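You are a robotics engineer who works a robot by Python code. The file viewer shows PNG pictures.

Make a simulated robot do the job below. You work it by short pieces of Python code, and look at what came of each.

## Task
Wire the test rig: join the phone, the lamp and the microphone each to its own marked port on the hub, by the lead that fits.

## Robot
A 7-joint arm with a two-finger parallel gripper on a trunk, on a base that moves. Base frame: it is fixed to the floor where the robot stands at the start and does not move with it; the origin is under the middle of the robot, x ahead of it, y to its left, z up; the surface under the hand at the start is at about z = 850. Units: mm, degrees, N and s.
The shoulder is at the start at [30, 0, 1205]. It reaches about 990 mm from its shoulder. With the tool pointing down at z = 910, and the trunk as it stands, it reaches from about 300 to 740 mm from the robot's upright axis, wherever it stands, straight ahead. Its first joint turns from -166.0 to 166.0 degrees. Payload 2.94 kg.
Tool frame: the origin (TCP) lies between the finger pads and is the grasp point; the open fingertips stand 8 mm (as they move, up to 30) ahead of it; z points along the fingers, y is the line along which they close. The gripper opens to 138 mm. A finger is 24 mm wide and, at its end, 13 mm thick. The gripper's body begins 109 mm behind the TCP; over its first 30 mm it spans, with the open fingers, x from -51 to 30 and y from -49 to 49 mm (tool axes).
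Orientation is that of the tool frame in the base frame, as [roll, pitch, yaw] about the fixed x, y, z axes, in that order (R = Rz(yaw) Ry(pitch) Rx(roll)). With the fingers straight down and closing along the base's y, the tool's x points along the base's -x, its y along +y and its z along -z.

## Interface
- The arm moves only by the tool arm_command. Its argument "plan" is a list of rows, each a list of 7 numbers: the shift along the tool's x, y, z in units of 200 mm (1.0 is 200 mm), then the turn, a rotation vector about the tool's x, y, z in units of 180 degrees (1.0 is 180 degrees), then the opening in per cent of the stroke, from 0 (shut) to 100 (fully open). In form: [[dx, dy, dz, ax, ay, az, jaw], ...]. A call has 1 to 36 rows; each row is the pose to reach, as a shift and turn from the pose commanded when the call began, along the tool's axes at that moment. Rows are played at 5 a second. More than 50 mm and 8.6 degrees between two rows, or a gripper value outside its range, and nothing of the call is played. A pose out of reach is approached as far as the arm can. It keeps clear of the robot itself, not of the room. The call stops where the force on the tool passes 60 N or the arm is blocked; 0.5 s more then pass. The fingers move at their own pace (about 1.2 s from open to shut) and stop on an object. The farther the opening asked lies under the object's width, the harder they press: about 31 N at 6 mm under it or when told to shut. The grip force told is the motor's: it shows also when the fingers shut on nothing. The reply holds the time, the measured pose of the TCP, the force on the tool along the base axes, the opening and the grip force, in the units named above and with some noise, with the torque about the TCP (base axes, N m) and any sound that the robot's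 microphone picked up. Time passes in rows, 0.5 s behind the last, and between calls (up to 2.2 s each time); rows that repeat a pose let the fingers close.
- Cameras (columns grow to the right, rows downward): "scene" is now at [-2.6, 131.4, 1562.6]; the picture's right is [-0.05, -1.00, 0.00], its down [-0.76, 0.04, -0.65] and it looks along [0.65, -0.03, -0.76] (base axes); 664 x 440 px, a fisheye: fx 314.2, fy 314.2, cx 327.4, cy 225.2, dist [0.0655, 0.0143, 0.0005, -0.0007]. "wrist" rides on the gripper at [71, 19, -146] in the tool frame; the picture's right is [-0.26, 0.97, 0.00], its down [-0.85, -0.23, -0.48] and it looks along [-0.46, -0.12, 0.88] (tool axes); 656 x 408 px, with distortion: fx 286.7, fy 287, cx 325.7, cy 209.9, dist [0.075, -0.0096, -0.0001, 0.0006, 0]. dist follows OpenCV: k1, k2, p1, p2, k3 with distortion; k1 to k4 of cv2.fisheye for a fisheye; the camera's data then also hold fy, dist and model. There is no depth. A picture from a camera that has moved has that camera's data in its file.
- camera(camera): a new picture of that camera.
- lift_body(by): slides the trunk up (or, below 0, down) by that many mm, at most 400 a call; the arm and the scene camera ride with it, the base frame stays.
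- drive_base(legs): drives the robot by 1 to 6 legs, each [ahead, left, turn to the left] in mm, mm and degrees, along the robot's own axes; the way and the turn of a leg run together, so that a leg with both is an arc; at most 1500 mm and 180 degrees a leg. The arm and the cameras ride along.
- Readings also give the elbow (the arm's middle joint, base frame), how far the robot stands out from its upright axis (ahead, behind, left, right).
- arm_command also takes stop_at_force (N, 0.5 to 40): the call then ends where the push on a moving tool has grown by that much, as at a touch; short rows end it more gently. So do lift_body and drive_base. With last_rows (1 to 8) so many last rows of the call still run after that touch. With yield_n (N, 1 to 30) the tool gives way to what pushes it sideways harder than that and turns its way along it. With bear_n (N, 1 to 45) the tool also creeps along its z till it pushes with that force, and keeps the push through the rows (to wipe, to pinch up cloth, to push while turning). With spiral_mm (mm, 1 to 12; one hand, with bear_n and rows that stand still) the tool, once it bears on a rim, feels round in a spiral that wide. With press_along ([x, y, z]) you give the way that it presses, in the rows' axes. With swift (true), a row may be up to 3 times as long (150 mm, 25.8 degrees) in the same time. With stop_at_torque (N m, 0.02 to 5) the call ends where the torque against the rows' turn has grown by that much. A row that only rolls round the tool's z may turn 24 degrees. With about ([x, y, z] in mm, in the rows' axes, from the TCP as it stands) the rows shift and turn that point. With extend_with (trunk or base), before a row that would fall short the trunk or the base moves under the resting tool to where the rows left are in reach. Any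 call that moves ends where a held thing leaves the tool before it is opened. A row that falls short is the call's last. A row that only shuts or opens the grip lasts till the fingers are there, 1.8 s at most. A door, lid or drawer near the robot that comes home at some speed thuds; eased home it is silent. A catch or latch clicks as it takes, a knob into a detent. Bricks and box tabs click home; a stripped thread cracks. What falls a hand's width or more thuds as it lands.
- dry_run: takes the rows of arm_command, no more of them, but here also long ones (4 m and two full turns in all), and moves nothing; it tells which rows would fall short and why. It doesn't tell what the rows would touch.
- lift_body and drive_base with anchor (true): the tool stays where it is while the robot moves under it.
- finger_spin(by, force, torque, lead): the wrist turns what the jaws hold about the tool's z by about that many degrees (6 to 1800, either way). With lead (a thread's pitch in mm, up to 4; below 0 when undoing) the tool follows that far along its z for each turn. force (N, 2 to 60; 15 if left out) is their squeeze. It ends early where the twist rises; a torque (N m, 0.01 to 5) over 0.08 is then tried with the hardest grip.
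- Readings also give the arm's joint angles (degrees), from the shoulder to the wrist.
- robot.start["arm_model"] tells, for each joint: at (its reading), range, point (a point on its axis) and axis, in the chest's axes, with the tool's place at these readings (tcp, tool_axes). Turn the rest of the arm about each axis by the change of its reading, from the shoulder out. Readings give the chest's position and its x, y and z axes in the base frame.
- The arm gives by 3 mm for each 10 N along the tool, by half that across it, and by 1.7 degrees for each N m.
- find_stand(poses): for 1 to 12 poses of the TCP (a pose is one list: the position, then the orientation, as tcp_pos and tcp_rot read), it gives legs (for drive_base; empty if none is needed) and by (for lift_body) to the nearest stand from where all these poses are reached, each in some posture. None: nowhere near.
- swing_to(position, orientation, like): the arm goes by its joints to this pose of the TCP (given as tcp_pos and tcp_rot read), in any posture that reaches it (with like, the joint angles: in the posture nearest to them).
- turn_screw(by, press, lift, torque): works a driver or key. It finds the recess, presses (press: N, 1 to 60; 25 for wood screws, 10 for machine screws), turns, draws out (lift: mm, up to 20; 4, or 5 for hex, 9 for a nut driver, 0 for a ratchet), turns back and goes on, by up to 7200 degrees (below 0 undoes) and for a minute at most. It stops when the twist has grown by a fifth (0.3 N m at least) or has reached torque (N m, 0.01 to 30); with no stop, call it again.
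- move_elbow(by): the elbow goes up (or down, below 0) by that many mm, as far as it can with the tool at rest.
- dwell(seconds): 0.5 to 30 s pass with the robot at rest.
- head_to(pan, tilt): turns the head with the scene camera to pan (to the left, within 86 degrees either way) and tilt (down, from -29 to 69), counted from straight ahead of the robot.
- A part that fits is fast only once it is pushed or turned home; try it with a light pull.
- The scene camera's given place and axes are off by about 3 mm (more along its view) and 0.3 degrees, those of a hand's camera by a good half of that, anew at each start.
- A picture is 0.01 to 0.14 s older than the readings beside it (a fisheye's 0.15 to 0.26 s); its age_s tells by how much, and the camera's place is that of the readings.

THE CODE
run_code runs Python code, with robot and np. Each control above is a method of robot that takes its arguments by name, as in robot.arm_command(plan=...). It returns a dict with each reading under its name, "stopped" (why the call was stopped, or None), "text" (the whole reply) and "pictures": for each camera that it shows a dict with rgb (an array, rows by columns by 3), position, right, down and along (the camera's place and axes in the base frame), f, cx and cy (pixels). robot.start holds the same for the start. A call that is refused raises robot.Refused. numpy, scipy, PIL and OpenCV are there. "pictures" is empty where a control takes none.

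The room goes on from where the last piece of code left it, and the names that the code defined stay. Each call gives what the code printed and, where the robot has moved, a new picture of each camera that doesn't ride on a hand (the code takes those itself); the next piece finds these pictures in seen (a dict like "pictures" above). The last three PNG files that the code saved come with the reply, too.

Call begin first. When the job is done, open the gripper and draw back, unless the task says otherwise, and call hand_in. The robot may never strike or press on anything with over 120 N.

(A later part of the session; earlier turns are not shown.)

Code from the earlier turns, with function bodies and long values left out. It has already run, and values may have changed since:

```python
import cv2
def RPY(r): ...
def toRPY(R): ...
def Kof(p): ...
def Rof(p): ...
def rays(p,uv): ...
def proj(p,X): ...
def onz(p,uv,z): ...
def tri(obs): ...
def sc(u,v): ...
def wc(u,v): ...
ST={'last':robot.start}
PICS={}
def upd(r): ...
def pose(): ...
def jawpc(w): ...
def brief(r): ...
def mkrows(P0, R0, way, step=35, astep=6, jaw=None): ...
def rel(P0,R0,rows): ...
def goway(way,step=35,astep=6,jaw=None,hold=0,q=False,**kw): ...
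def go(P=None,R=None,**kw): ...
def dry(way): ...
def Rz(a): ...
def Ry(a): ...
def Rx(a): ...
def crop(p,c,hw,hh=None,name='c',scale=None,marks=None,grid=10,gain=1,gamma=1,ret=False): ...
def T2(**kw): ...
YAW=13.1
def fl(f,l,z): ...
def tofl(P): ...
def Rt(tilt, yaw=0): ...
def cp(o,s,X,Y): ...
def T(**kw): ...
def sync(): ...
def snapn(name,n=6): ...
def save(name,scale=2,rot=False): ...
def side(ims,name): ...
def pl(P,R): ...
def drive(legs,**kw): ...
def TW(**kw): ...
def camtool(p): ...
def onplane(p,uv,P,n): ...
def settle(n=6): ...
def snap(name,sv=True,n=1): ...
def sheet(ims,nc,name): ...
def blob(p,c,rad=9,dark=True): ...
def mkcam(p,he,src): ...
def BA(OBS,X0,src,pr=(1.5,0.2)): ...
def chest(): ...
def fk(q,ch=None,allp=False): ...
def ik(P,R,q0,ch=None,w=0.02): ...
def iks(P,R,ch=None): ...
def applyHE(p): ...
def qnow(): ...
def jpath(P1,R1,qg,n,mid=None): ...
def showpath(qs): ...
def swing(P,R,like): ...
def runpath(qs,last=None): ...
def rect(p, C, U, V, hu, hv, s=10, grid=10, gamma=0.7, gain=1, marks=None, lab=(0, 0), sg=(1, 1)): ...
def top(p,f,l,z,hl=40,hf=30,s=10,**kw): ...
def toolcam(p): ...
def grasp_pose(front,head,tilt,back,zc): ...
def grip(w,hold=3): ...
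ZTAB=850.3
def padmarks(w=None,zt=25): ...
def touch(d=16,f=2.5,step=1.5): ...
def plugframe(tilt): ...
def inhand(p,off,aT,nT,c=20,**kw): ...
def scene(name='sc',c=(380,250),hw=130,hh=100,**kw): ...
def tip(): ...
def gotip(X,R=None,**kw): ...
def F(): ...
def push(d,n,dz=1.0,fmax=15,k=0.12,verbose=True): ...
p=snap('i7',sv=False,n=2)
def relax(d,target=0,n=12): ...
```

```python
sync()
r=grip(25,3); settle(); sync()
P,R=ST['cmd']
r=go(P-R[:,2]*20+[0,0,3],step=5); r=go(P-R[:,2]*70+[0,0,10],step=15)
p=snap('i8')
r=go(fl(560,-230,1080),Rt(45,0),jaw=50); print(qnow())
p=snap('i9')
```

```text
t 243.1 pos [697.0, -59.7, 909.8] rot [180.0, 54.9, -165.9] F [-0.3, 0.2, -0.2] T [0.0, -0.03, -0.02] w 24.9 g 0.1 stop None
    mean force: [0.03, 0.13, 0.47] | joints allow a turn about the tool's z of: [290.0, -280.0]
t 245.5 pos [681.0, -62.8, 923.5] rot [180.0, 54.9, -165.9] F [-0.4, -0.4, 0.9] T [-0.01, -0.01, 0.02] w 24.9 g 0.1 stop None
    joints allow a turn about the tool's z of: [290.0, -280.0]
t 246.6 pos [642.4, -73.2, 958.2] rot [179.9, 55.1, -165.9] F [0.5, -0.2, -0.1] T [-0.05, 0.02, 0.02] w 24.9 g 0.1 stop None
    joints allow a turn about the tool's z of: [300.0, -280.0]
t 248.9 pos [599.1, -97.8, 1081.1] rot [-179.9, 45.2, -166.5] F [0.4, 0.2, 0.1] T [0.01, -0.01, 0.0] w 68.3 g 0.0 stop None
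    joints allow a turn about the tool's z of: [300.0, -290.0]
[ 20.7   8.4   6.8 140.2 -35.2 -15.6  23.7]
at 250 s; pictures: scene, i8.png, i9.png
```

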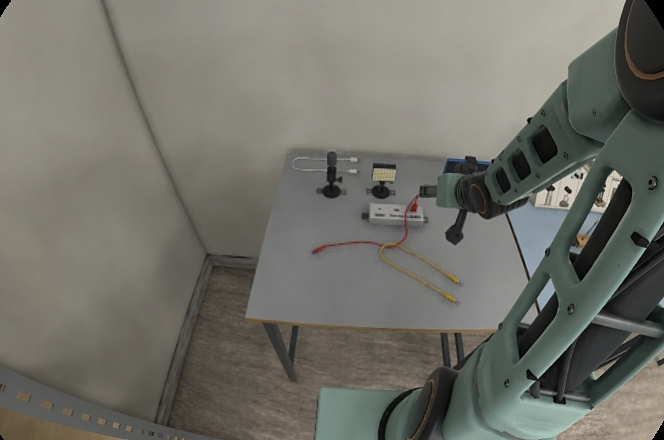

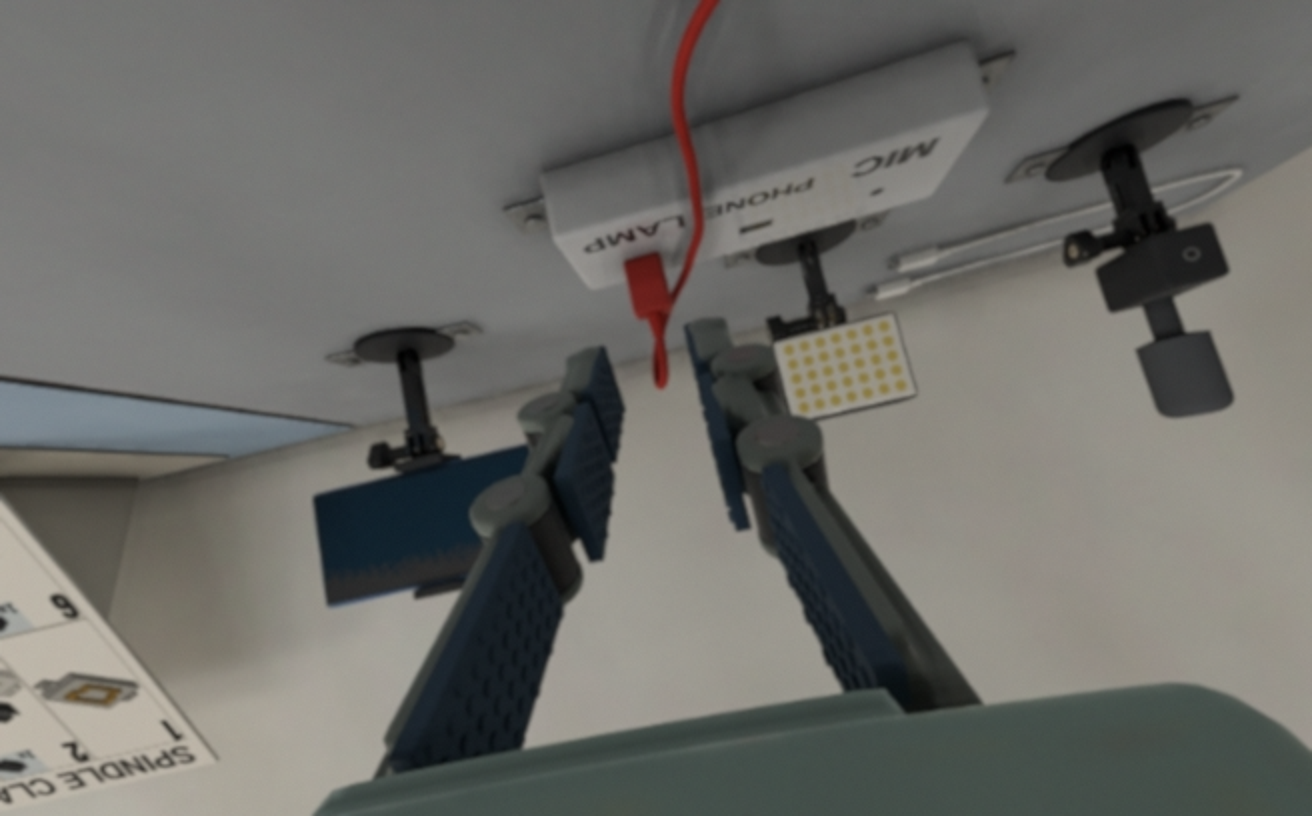

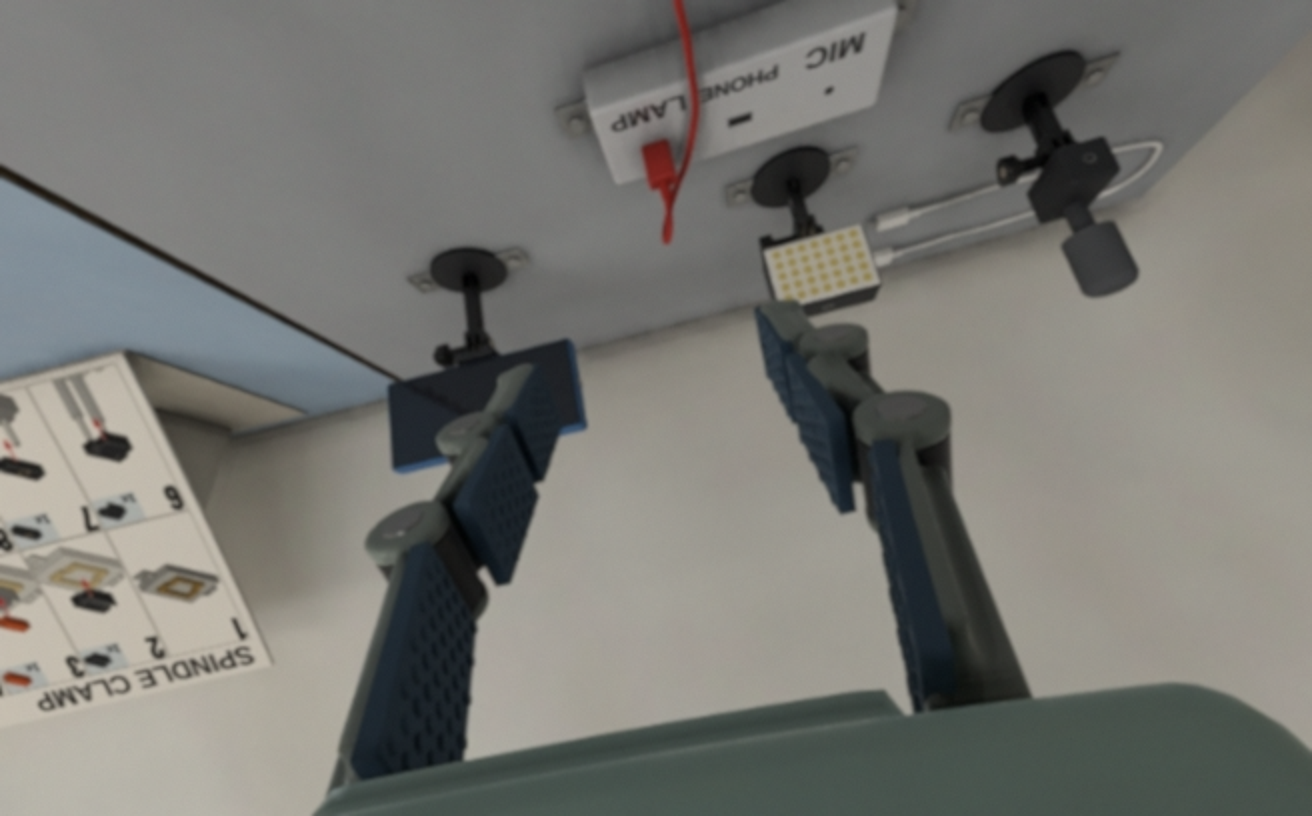

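```python
ps=robot.camera(camera='scene')['pictures']['scene']
print(tofl(onz(ps,[(444,295),(458,301),(449,276),(461,283),(314,252),(325,248)],856)))
tg=(fl(500,-230,1020),Rt(-10,55))
qs=jpath(*tg,[0,30,0,120,-40,40,-20],4,mid=fl(20,0,0)); showpath(qs)
r=runpath(qs,tg)
snap('y1')
```

```text
[[ 427.59 -283.97  856.  ]
 [ 411.73 -320.32  856.  ]
 [ 486.17 -305.22  856.  ]
 [ 466.02 -336.69  856.  ]
 [ 534.39   64.    856.  ]
 [ 550.69   35.37  856.  ]]
[ 14.  10.   5. 134. -29.   1.   5.] tcp [ 561. -231. 1066.] z [ 0.57 -0.08 -0.81] x [-0.79 -0.29 -0.53] cam [ 417. -222. 1142.] elb [ 173. -180. 1550.]
[  9.  13.   3. 127. -23.  17. -14.] tcp [ 551. -230. 1050.] z [ 0.39 -0.14 -0.91] x [-0.81 -0.51 -0.27] cam [ 427. -231. 1158.] elb [ 194. -175. 1544.]
[  5.  18.   2. 119. -17.  33. -33.] tcp [ 530. -230. 1035.] z [ 0.17 -0.16 -0.97] x [-0.73 -0.68 -0.01] cam [ 441. -241. 1172.] elb [ 222. -172. 1534.]
[  4.  25.   0. 111. -11.  50. -51.] tcp [ 500. -230. 1020.] z [-0.1  -0.14 -0.98] x [-0.56 -0.81  0.17] cam [ 459. -256. 1176.] elb [ 259. -173. 1515.]
t 254.3 pos [539.3, -110.8, 1018.9] rot [179.9, -10.1, -111.9] F [-0.2, 0.5, -0.6] T [0.02, -0.01, 0.01] w 68.3 g 0.0 stop None
[  6.1  24.8   2.1 111.  -12.4  50.4 -50.2]
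at 255 s; pictures: scene, y1.png
```

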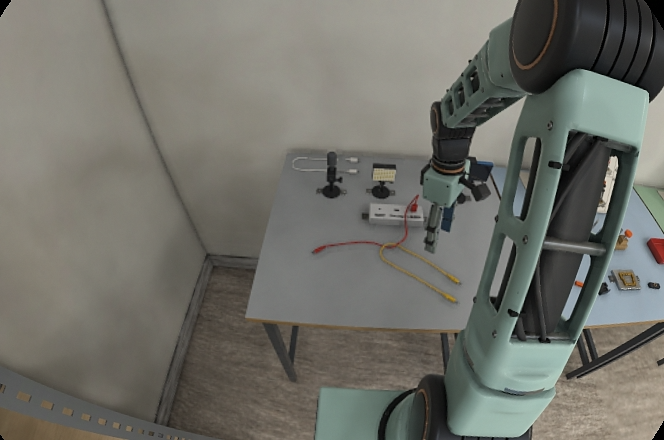

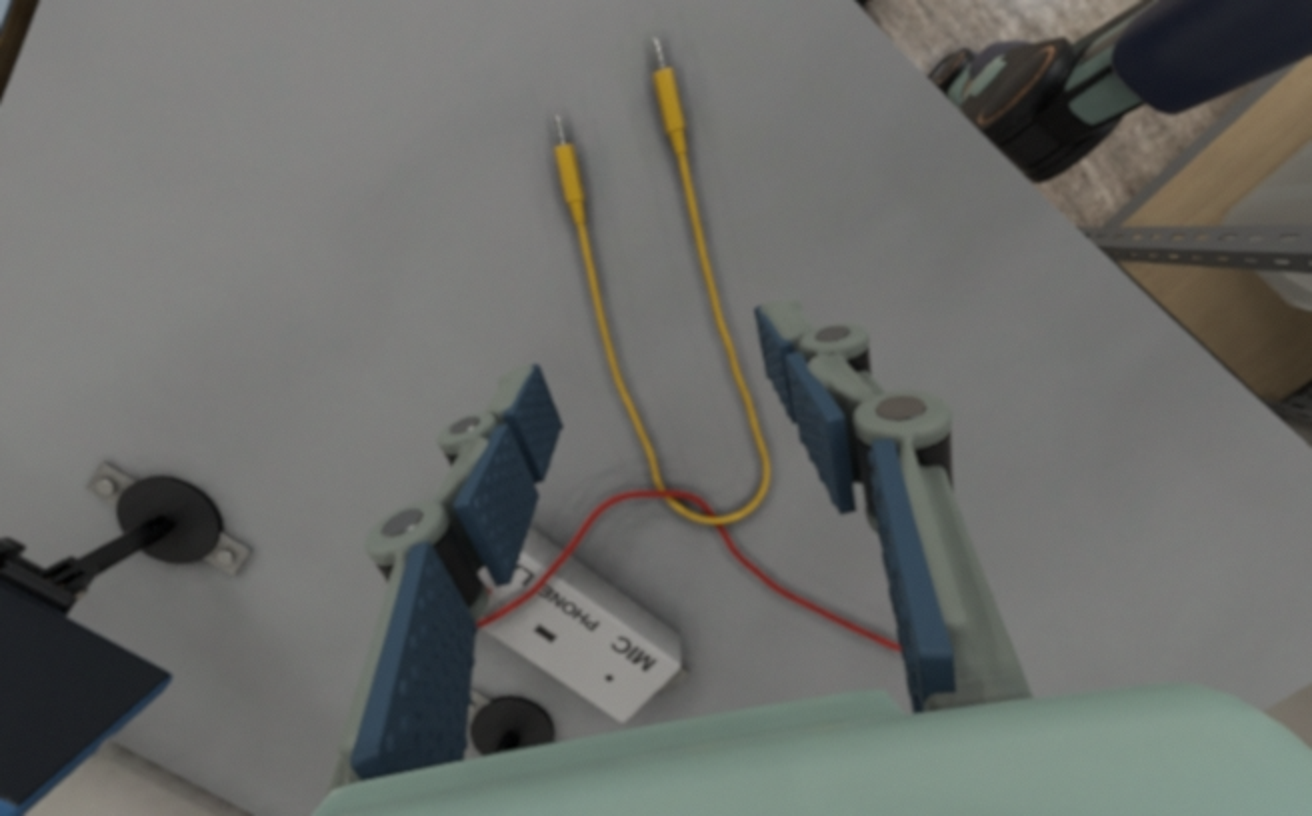

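```python
X=tofl(onz(PICS['y1'],[wc(657,38),wc(663,70),wc(676,131)],855.5)); print(X)
hd=np.degrees(np.arctan2(*(X[0]-X[2])[[1,0]])); print(hd)
P,R=grasp_pose(X[1],hd+360,30,24,ZTAB+25)
r=goway([(P+[0,0,50],R),(P,R)],jaw=jawpc(32)); print(qnow(),tofl(r['elbow']))
p=snap('y2',sv=False,n=2)
def along(p,front,hd,z,hu=20,hv=30,c=-8,s=12,**kw):
    a=fl(np.cos(np.radians(hd)),np.sin(np.radians(hd)),0); u=np.cross(a,[0,0,1])
    return rect(p,fl(front[0],front[1],z)+a*c,u,a,hu,hv,s=s,grid=5,lab=(0,c),**kw)
side([along('y1',X[1],hd,855.5),along('y2',X[1],hd,855.5)],'c')
```

```text
[[ 404.13 -316.28  855.5 ]
 [ 411.9  -305.99  855.5 ]
 [ 427.11 -284.67  855.5 ]]
-126.0188536067535
t 256.9 pos [479.4, -180.0, 904.8] rot [179.8, -30.1, -112.9] F [0.2, -0.1, -0.2] T [0.02, -0.02, 0.01] w 31.7 g 0.1 stop None
    joints allow a turn about the tool's z of: [280.0, -160.0]
[ -4.8  41.7  -8.4 115.9 -27.7  44.1 -32.1] [ 341.13 -140.06 1449.5 ]
at 258 s; pictures: scene, c.png
```

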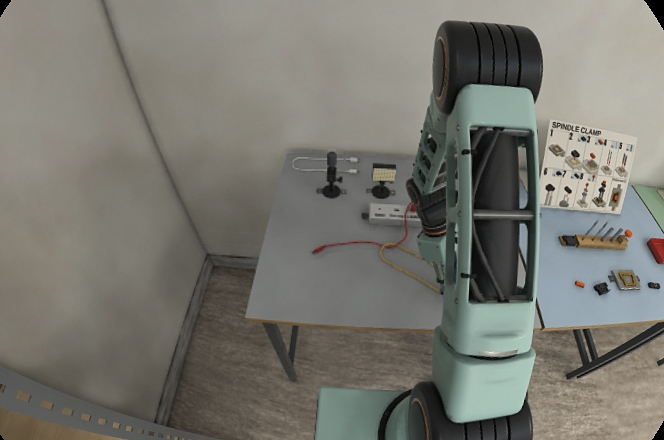

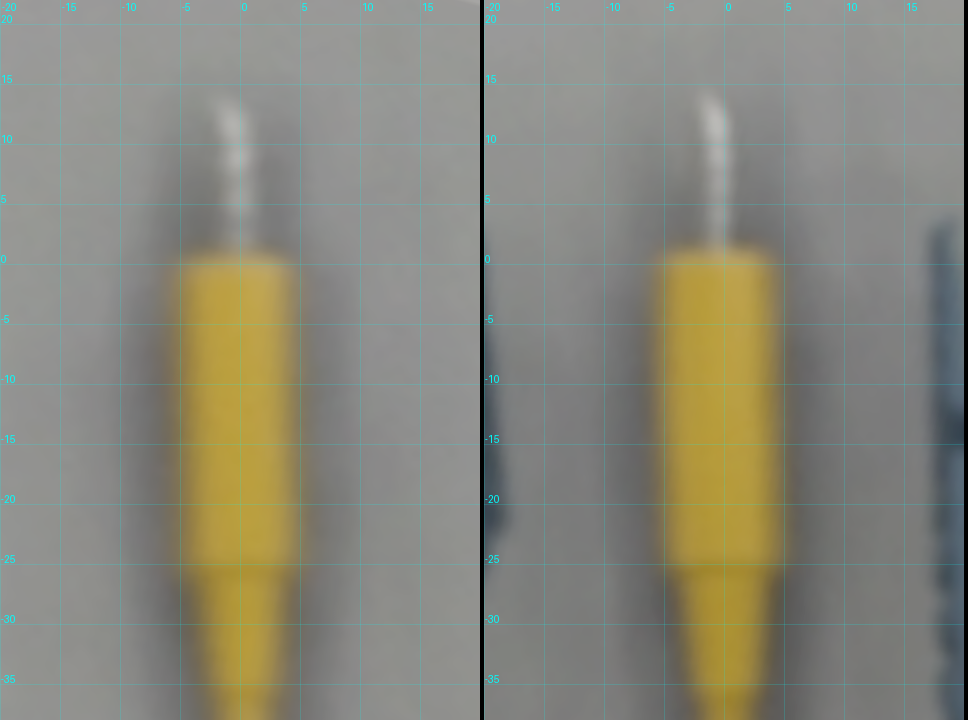

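```python
def hv(hd): return np.array([np.cos(np.radians(hd)),np.sin(np.radians(hd)),0])
def pick(front,hd,tilt,back,wplug,name='t'):
    P,R=grasp_pose(front,hd,tilt,back,ZTAB+14)
    r=go(P,R,jaw=jawpc(wplug+8),step=8,q=True); settle()
    r=go(P-[0,0,8],step=4,q=True)
    touch(12)
    r=go(jaw=jawpc(wplug+1),hold=3,q=True)
    r=go(ST['cmd'][0]+[0,0,1.5],q=True); touch(6,f=2,step=1)
    p0=snap(name+'0',sv=False)
    r=go(jaw=jawpc(max(wplug-3,0)),hold=4,q=True); print(r['width'],r['grasp_force'])
    r=go(jaw=0,hold=3,q=True); print(r['width'],r['grasp_force'])
    p1=snap(name+'1',sv=False); ST['gripP']=pose()
    r=go(ST['cmd'][0]+[0,0,6],step=2,q=True); print(r['width'],r['grasp_force'],r['stopped'])
    r=go(ST['cmd'][0]+[0,0,24],step=6); p2=snap(name+'2',sv=False,n=2)
    side([crop(p,(325,175),28,48,scale=7,gamma=.7,ret=True) for p in (p0,p1,p2)],'c')
    print('grip z',ST['gripP'][0][2])
hd=-124.3+360; fr=X[1]+hv(hd)*0.5-0.6*np.cross(hv(hd),[0,0,1])
pick(fr,hd,30,22.5,11,'yn')
```

```text
touch corner [ 423.83 -287.9   850.65] [0.43, 0.11, 0.32]
touch corner [ 424.74 -288.01  850.75] [0.43, 0.79, 0.36]
10.0 7.0
10.0 30.3
10.0 30.6 None
t 274.0 pos [480.9, -180.7, 911.4] rot [179.7, -30.0, -111.0] F [0.6, -0.9, -0.2] T [0.0, -0.01, 0.01] w 10.0 g 30.1 stop None
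    joints allow a turn about the tool's z of: [280.0, -160.0]
grip z 880.9
at 276 s; pictures: scene, c.png
```

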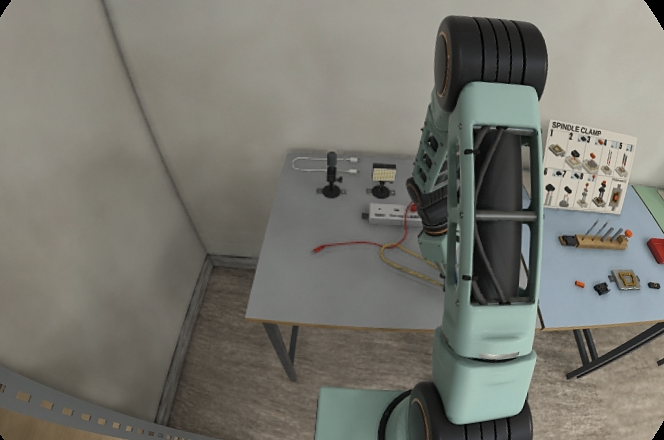

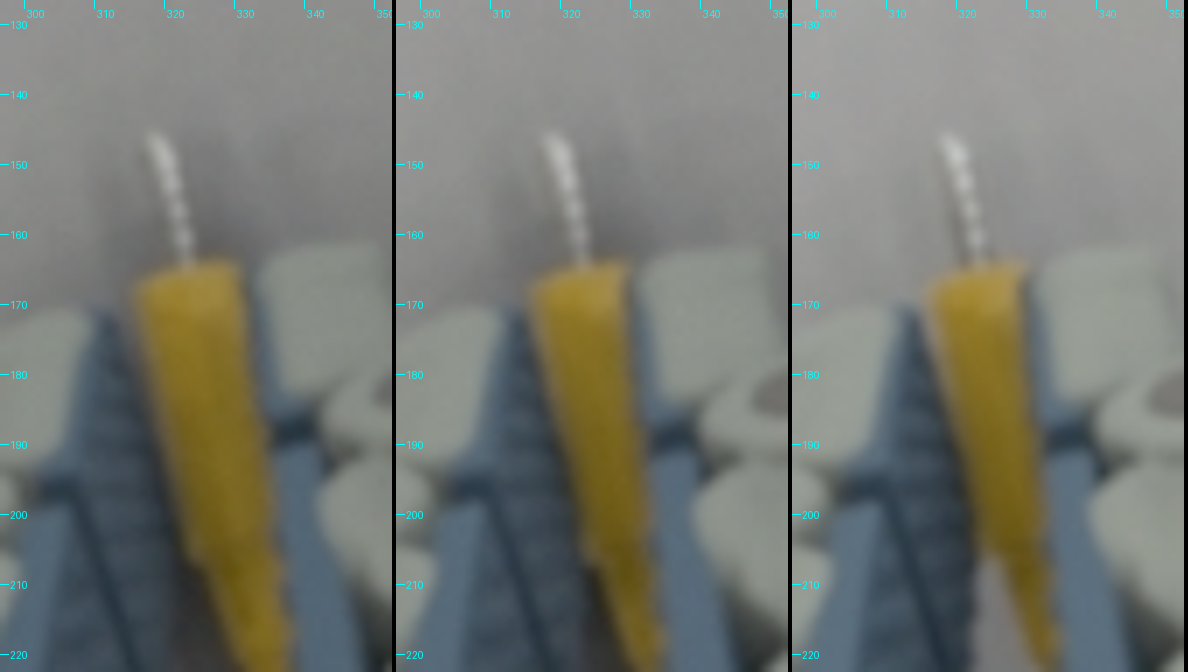

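```python
aT,nT=plugframe(30)
inhand('yn2',25.6,aT,nT,20).save('c2.png')
def ringfind(p,C,U,V,rr,sr=6,s=5):
    im=np.array(rect(p,C,U,V,sr+rr+3,sr+rr+3,s=s,grid=0,gamma=1)).astype(np.float32).mean(2)
    n=int((rr+2.5)*s); yy,xx=np.mgrid[-n:n+1,-n:n+1]; d=np.hypot(xx,yy)/s
    t=np.exp(-(d-rr)**2/(2*0.8**2)).astype(np.float32)
    m=cv2.matchTemplate(im,t,cv2.TM_CCOEFF_NORMED); j,i=np.unravel_index(m.argmax(),m.shape)
    h=sr+rr+3
    X=np.array(C)+np.array(U)*((i+n+.5)/s-h)+np.array(V)*(h-(j+n+.5)/s)
    return X,m.max()
for k in ['m1','m2','m3']:
    p=PICS[k]
    if 'raw' not in p: p['raw']={a:np.array(p[a]) for a in ('position','right','down','along')}; applyHE(p)
Xm=fl(761,37,923); U=fl(0,-1,0);V=np.array([0,0,1.])
ims=[];ob=[]
for k in ['m1','m2','m3','k0','k1','i1','i8','i9']:
    p=PICS[k]; X,sc_=ringfind(p,Xm,U,V,2.8); print(k,tofl(X),round(float(sc_),2),tofl(p['position']))
    ims.append(rect(p,Xm,U,V,20,20,s=7,lab=(37,923),sg=(-1,1),grid=5,gamma=.6,marks=[X])); ob.append((p,proj(p,X)[0]))
sheet(ims,4,'c')
X,e=tri(ob);print(tofl(X),e); X,e=tri(ob[3:]);print(tofl(X),e)
```

```text
m1 [761.   37.1 925.1] 0.95 [ 546.99   49.59 1002.78]
m2 [761.   37.9 925.3] 0.96 [ 586.49  142.58 1001.58]
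m3 [761.   37.1 924.5] 0.94 [ 568.42  -35.33 1012.55]
k0 [761.   37.1 923.9] 0.9 [ 567.55 -143.1  1103.3 ]
k1 [761.   36.1 924.3] 0.94 [ 492.45 -144.27 1004.61]
i1 [761.   36.9 924.7] 0.93 [ 482.09 -181.11 1015.38]
i8 [761.   36.3 924.5] 0.95 [ 449.94 -198.63  983.64]
i9 [761.   36.1 923.5] 0.87 [ 408.78 -210.93 1131.22]
[761.62  37.   924.24] [[-0.2, -0.7], [-0.8, -0.7], [-0.4, 0.1], [0.1, 1.0], [0.7, -0.0], [-0.6, -0.1], [0.2, -0.2], [0.8, 0.6]]
[759.6   35.42 924.84] [[-1.1, -0.2], [0.4, 0.0], [-0.6, -0.2], [0.2, 0.0], [0.5, 0.3]]
at 276 s; pictures: c2.png, c.png
```

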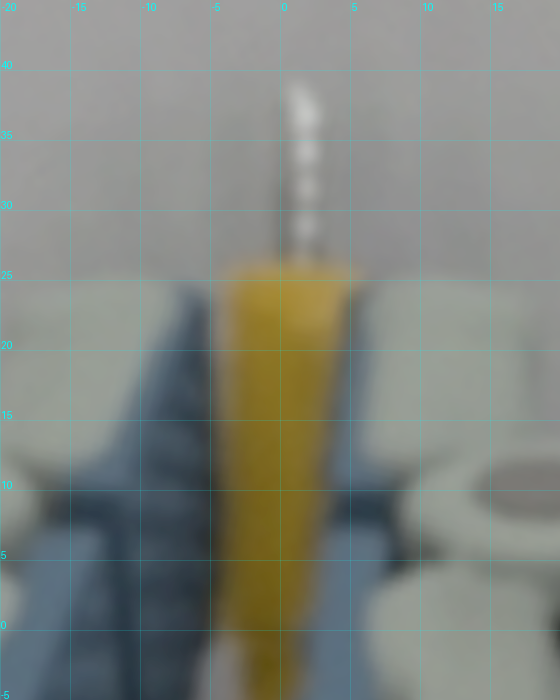

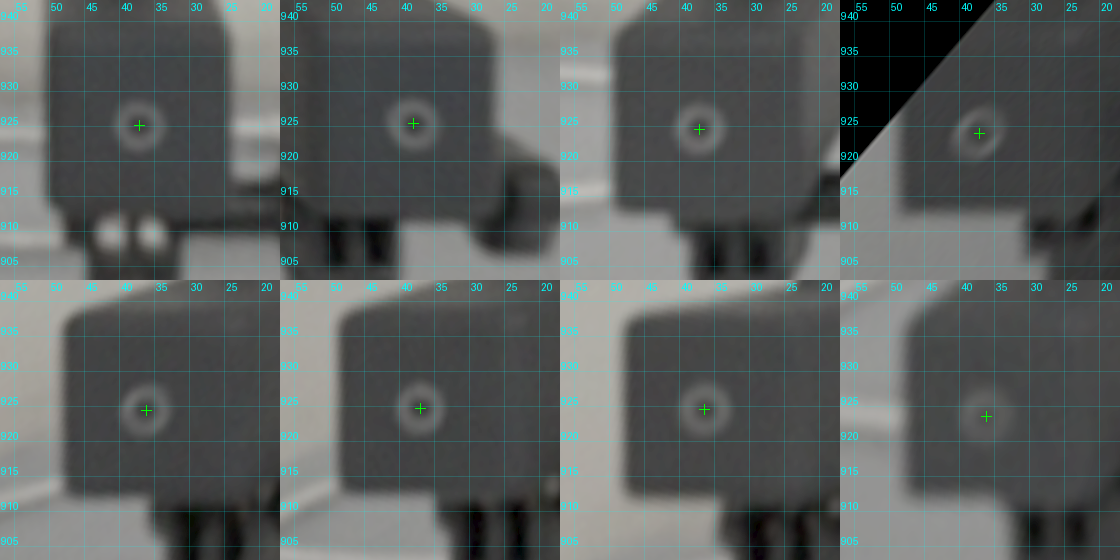

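```python
tipT=aT*39.3-nT*25.6
MS=fl(761.5,37,924.4)
def Rm(roll): return Rz(YAW+0.7)@Rx(roll)@Rz(-YAW)@Rt(-30,180)
for roll in (-30,-15,0,15,30):
    R=Rm(roll); P=MS-R@tipT
    print(roll,tofl(R[:,2]))
    for q0 in ([-27,42,0,116,46,-27,157],[-27,42,0,116,-134,27,-23],[-27,42,0,116,150,27,50]):
        q,e=ik(P,R,np.array(q0,float),w=np.array([.001,.001,.05,.001,.001,.001,.001])); print('   ',q.round(0),round(e,1))
```

```text
-30 [ 0.51 -0.43 -0.75]
    [-32.  58.   0.  75. 123. -49.  64.] 0.0
    [ -32.   58.    0.   75.  -57.   49. -116.] 0.0
    [-32.  58.  -0.  75. 123. -49.  64.] 0.0
-15 [ 0.5  -0.22 -0.84]
    [-27.  51.   0.  85. 129. -33.  64.] 0.0
    [ -27.   51.    0.   85.  -51.   33. -116.] 0.0
    [-27.  51.  -0.  85. 129. -33.  64.] 0.0
0 [ 0.5   0.01 -0.87]
    [-43.  51. -32.  92.  41.  17. 170.] 0.1
    [ -36.   49.  -22.   92. -162.  -14.    9.] 0.0
    [-21.  47.  -0.  92. 142. -17.  54.] 0.0
15 [ 0.5   0.23 -0.84]
    [-14.  45.   0.  96.  47.   8. 152.] 0.0
    [ -14.   45.    0.   96. -133.   -8.  -27.] 0.0
    [-14.  45.  -0.  96.  48.   8. 152.] 0.0
30 [ 0.49  0.44 -0.75]
    [ -7.  47.   0.  98.  95.  22. 107.] 0.0
    [ -7.  47.   0.  98. -85. -22. -73.] 0.0
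    [ -7.  47.  -0.  98.  95.  22. 107.] 0.0
at 276 s; pictures: none, as the robot has not moved
```

```python
way=[(fl(430,-275,950),Rt(-30,50)),(fl(440,-170,980),Rt(-30,5)),(fl(490,-60,990),Rt(-30,-50)),(fl(570,0,990),Rt(-30,-100))]
dry(way)
r=goway(way,step=20,astep=5); print(qnow(),tofl(r['elbow']))
scene(c=(370,240))
```

```text
every row is in reach
t 282.6 pos [555.9, 129.0, 989.1] rot [-179.9, -29.9, 92.6] F [0.2, -0.5, -0.7] T [-0.03, 0.0, 0.05] w 10.0 g 30.6 stop None
    joints allow a turn about the tool's z of: [120.0, -320.0]
[-10.7  34.   -9.9 108.9  54.5  44.2  61.1] [ 306.27 -123.12 1478.3 ]
sc origin 240 140 scale 4
at 283 s; pictures: scene, sc.png
```

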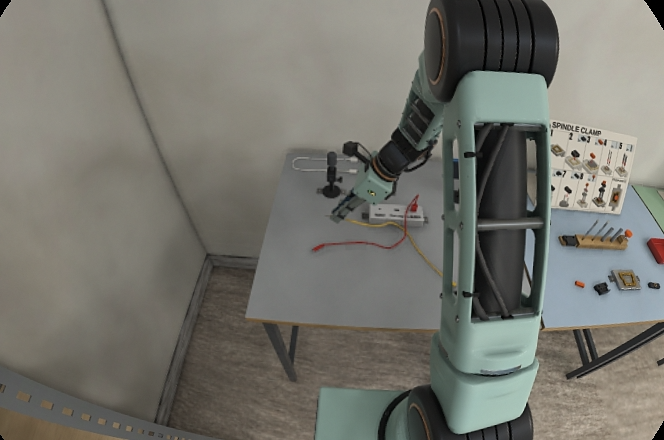

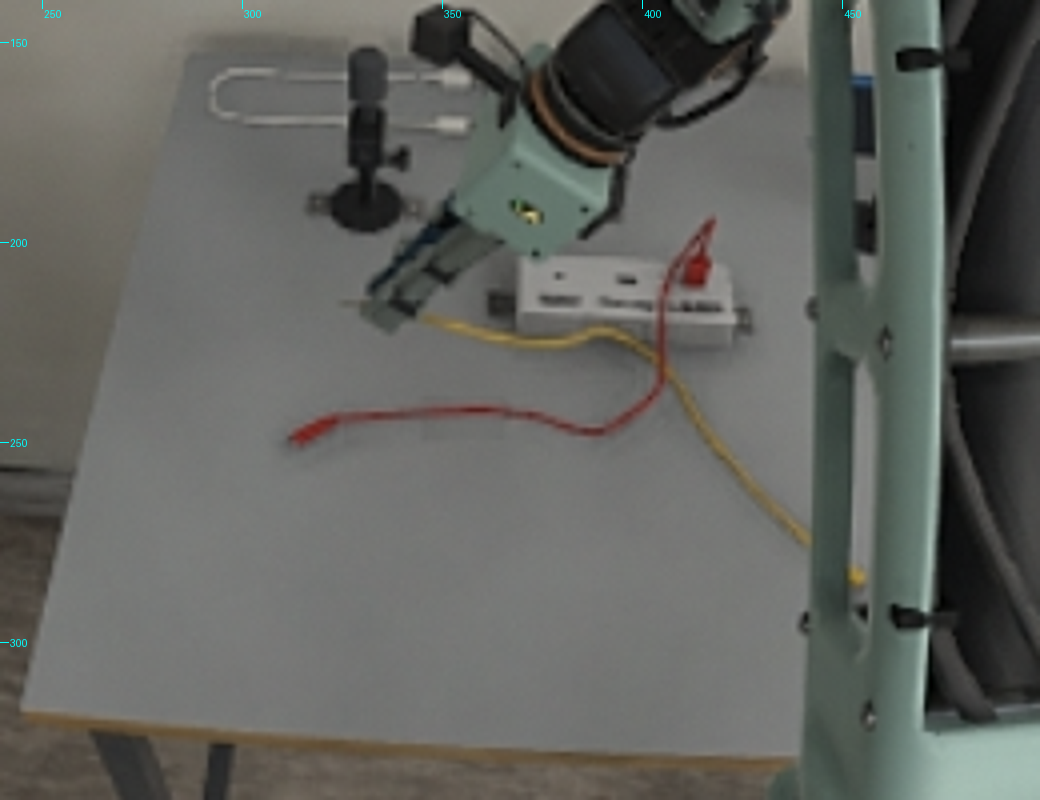

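```python
RM=Rm(30); DM=Rz(0.7)@fl(1,0,0)
way=[(MS-DM*70+[0,0,20]-RM@tipT,RM),(MS-DM*20-RM@tipT,RM)]
dry(way)
r=goway(way,step=15,astep=5); print(qnow(),tofl(r['elbow']))
p=snap('j1',n=2); print(tofl(tip()),tofl(p['position']))
crop(p,(320,150),55,50,'c',gamma=.6,marks=proj(p,[MS,tip()]))
```

```text
every row is in reach
t 287.2 pos [680.8, 183.2, 945.5] rot [-146.2, -25.8, -2.7] F [-0.8, 0.4, -0.3] T [0.02, 0.0, 0.0] w 10.0 g 30.8 stop None
    joints allow a turn about the tool's z of: [150.0, -330.0]
[ -8.8  45.5  -2.1 102.8 102.2  23.2 100.4] [ 356.27 -117.81 1428.8 ]
[743.79  37.28 923.29] [ 692.59  -73.98 1073.94]
c origin 265 100 scale 9
at 290 s; pictures: scene, j1.png, c.png
```

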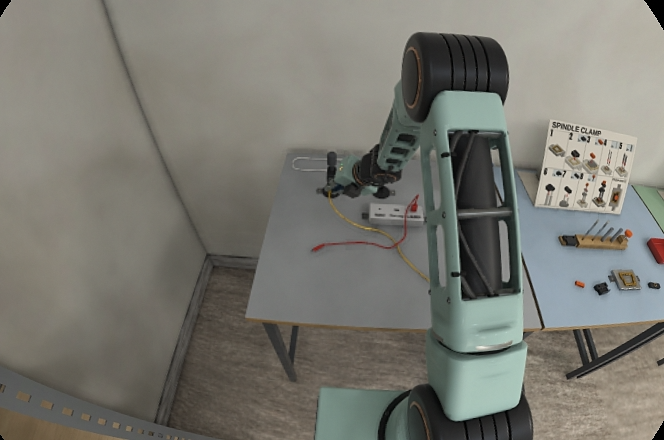

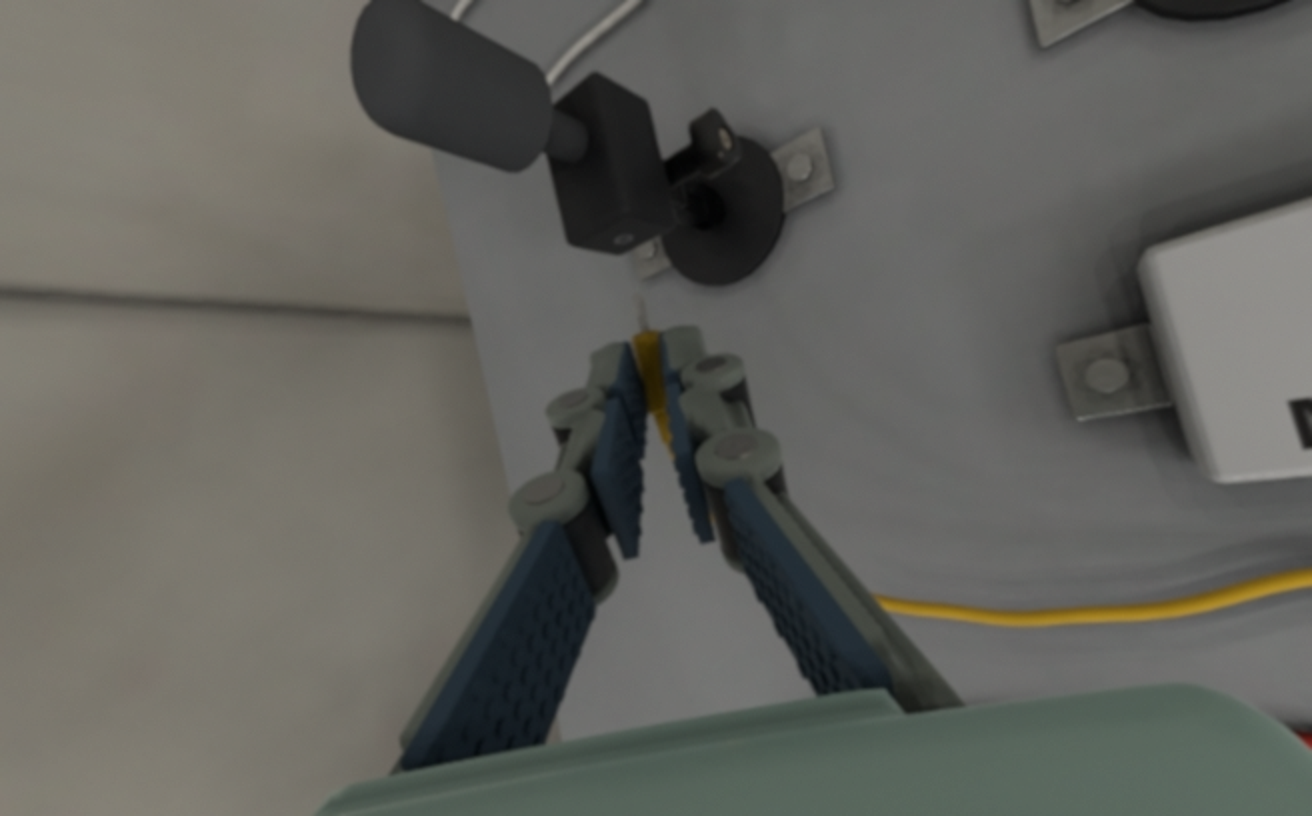

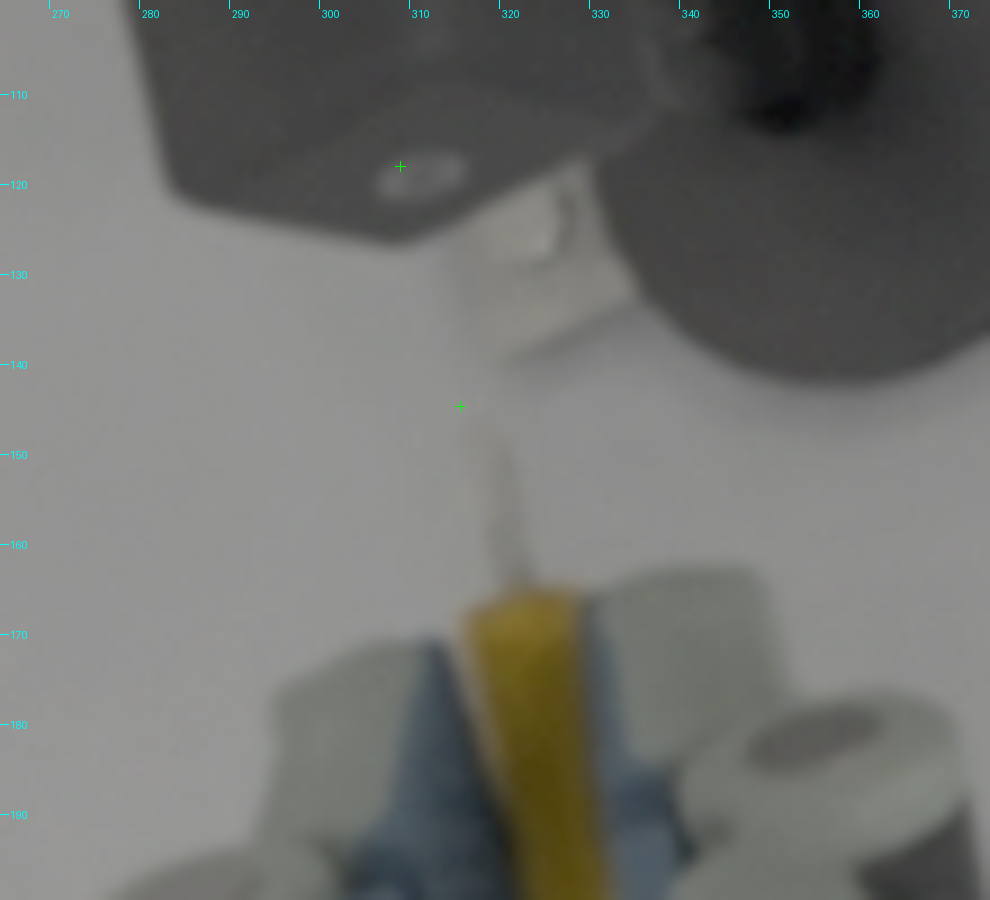

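```python
side([crop(k,(324,178),18,42,scale=10,gamma=.7,ret=True,grid=5) for k in ('yn1','yn2','j1')],'c')
```

```text
at 290 s; pictures: c.png
```

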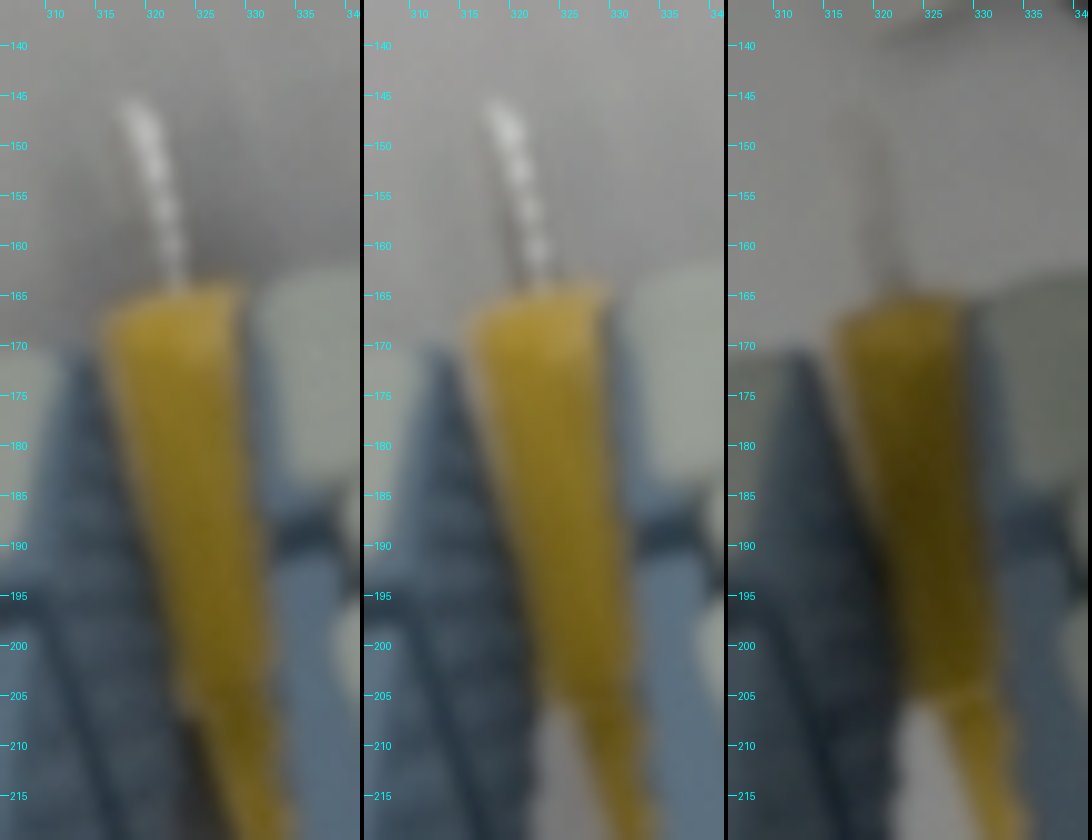

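```python
r=gotip(MS-DM*4,RM,step=4); p=snap('j2',sv=False,n=2); print(tofl(tip()))
r=go(ST['cmd'][0]+DM*10,step=1,stop_at_force=2.5)
p=snap('j3',sv=False,n=2); print(tofl(tip()),tofl(F()))
side([crop(k,(320,150),22,28,scale=14,gamma=.6,ret=True,grid=5) for k in ('j2','j3')],'c')
```

```text
t 293.1 pos [696.1, 184.6, 946.8] rot [-146.2, -25.8, -2.6] F [-0.1, -0.3, -0.2] T [0.04, 0.01, 0.03] w 10.0 g 29.9 stop None
    joints allow a turn about the tool's z of: [60.0, -330.0]
[758.88  35.51 924.79]
t 297.8 pos [700.4, 187.8, 946.9] rot [-146.1, -25.8, -2.6] F [-0.4, -0.4, -0.5] T [-0.02, 0.02, 0.05] w 10.0 g 30.9 stop stopped in row 9: the force on the tool changed by as much as was asked; the commanded pose now lies on the row's line, as far along as the tool got
    joints allow a turn about the tool's z of: [60.0, -290.0] | stopped in row 9: the force on the tool changed by as much as was asked; the commanded pose now lies on the row's line, as far along as the tool got
[763.96  37.3  924.95] [ 0.49 -0.   -0.03]
at 300 s; pictures: scene, c.png
```

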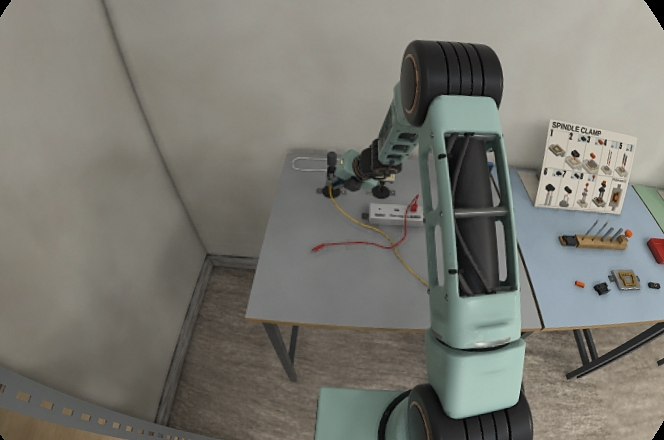

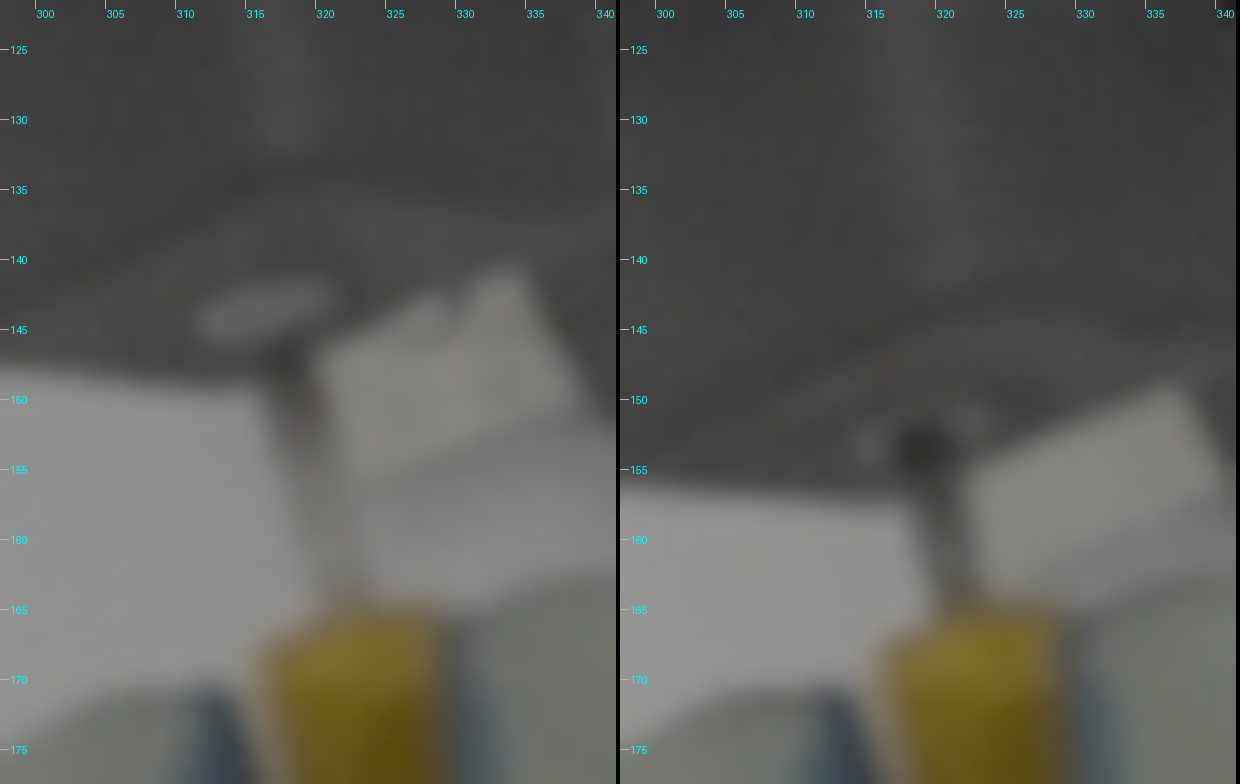

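```python
def nudge(dP):
    P0,R0=ST['cmd']; P=P0+dP
    r=upd(robot.arm_command(plan=rel(P0,R0,[(P,R0,ST['jaw'])])))
    if r['stopped']: sync()
    else: ST['cmd']=(P,R0)
    ex=[l for l in r['text'].split('\n') if 'heard' in l]
    if ex or r['stopped']: print('   ',ex,r['stopped'])
    return r
def F():
    r=upd(robot.dwell(seconds=0.8))
    ex=[l for l in r['text'].split('\n') if 'heard' in l]
    if ex: print('   ',ex)
    return np.array(r['mean force'])
def push(d,n,dz=1.0,fmax=15,k=0.15):
    d=np.array(d,float)
    for i in range(n):
        f=F(); fa=-f@d; lat=f+fa*d
        print(i,'tip',tofl(tip()).round(1),'F',tofl(f).round(1),'w',ST['last']['width'])
        if fa>fmax: return
        r=nudge(d*dz+np.clip(lat*k,-.6,.6))
        if r['stopped']: break
    f=F(); print('end tip',tofl(tip()).round(1),'F',tofl(f).round(1))
def relax(d,target=0,n=14):
    d=np.array(d,float)
    for i in range(n):
        f=F(); fa=-f@d; lat=f+fa*d
        print(i,'tip',tofl(tip()).round(1),'F',tofl(f).round(1))
        if abs(fa-target)<0.8: break
        nudge(-d*np.clip((fa-target)*0.3,-2.5,2.5)+np.clip(lat*0.15,-.6,.6))
push(DM,22,fmax=14)
p=snap('j4',sv=False,n=2)
crop(p,(322,170),30,35,'c',gamma=.6)
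```

```text
0 tip [764.   37.3 925. ] F [0.9 0.4 0. ] w 10.0
1 tip [763.9  37.2 924.9] F [-2.1  1.3  0.2] w 10.0
2 tip [764.4  37.2 924.9] F [-3.5  0.9  0.2] w 10.0
3 tip [766.   36.8 923.5] F [-3.9  0.1  0.8] w 10.0
4 tip [767.1  36.9 924. ] F [-2.4  0.2  0.3] w 10.0
5 tip [768.   36.1 924.8] F [-3.3  0.2  0.4] w 10.0
6 tip [768.4  36.1 924.8] F [-4.7 -0.2  0.3] w 10.0
7 tip [769.4  38.2 924.2] F [-5.4 -0.1  0.6] w 10.0
8 tip [769.6  38.1 924.1] F [-6.1 -0.5  0.6] w 10.0
9 tip [769.1  35.4 924.1] F [-7.5  0.3 -0.6] w 10.0
10 tip [771.3  37.3 923.9] F [-9.4 -0.1  0.8] w 10.0
11 tip [771.4  37.3 924. ] F [-9.8 -0.7  0.1] w 10.0
12 tip [773.   37.3 924.4] F [-8.3 -1.  -0.4] w 10.0
    ['heard: snap'] None
13 tip [774.   37.6 923.4] F [-8.1  0.8 -0.6] w 10.0
14 tip [774.2  35.3 924.1] F [-7.9  0.3 -0.6] w 10.0
15 tip [774.3  35.4 924.1] F [-10.6  -1.1   0.8] w 10.0
16 tip [774.3  35.4 924. ] F [-10.5  -1.2   0.9] w 10.0
17 tip [774.3  35.5 923.9] F [-12.6  -0.4   0.8] w 10.0
18 tip [774.2  35.5 923.8] F [-14.6  -0.7   1.5] w 10.0
c origin 292 135 scale 12
at 326 s; pictures: scene, c.png
```

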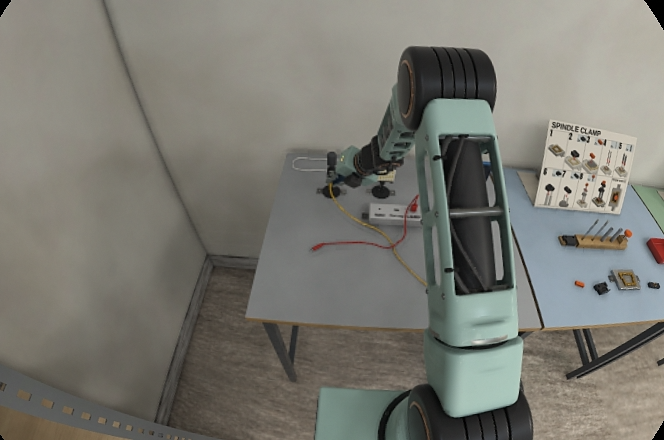

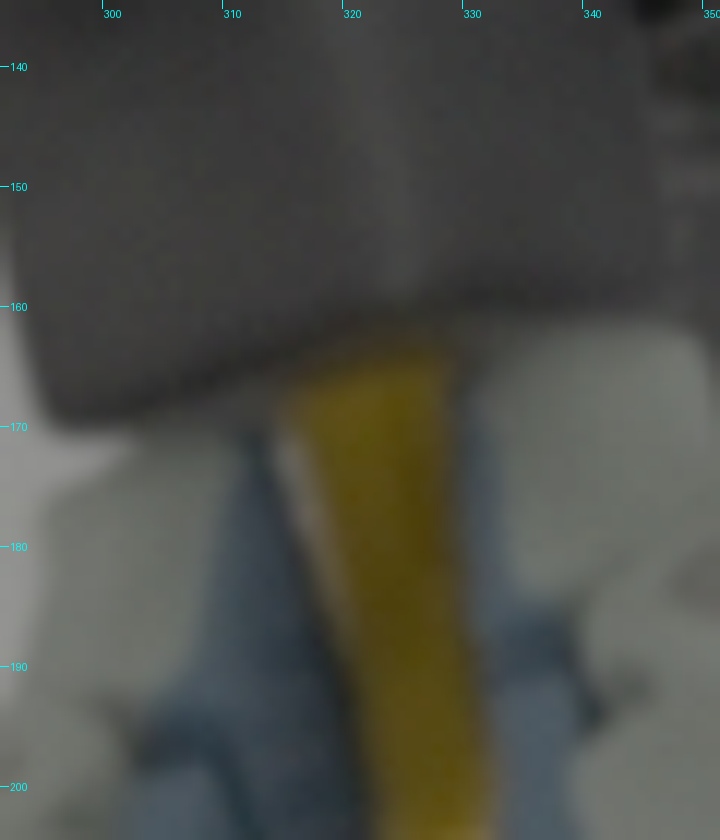

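```python
def release(d,w):
    relax(d,-2.0); relax(d,0.5)
    sync(); r=grip(w,3); settle(); sync()
    P,R=ST['cmd']
    r=go(P-R[:,2]*20-np.array(d)*3,step=5,stop_at_force=4)
    if r['stopped']: return
    r=go(P-R[:,2]*70-np.array(d)*10,step=15)
release(DM,20)
p=snap('j5')
scene(c=(370,240))
```

```text
0 tip [774.3  35.5 923.7] F [-14.8  -0.7   1.3]
1 tip [774.3  35.6 923.8] F [-10.1  -0.1  -0.6]
2 tip [774.3  35.5 923.8] F [-6.3  0.9 -1. ]
3 tip [774.3  35.5 924. ] F [-0.6  2.7 -0.6]
4 tip [774.4  35.4 924.1] F [ 1.9  1.5 -1.8]
0 tip [774.4  35.4 924.1] F [ 2.3  1.  -1.8]
1 tip [774.4  35.4 924. ] F [ 0.1 -0.1  0.2]
t 334.8 pos [711.0, 188.2, 946.1] rot [-146.2, -25.7, -2.5] F [-0.6, 0.8, -0.6] T [0.01, 0.0, 0.01] w 19.9 g 0.0 stop None
    mean force: [-0.11, -0.04, 0.07] | joints allow a turn about the tool's z of: [60.0, -280.0]
t 337.3 pos [700.6, 177.9, 962.2] rot [-146.2, -25.7, -2.5] F [0.6, 0.3, -0.3] T [-0.01, 0.0, -0.01] w 19.9 g 0.1 stop None
    joints allow a turn about the tool's z of: [60.0, -280.0]
t 338.6 pos [674.9, 148.1, 999.5] rot [-146.2, -25.7, -2.5] F [0.0, 0.9, 0.3] T [0.01, 0.01, -0.02] w 19.9 g 0.1 stop None
    joints allow a turn about the tool's z of: [60.0, -280.0]
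sc origin 240 140 scale 4
at 340 s; pictures: scene, j5.png, sc.png
```

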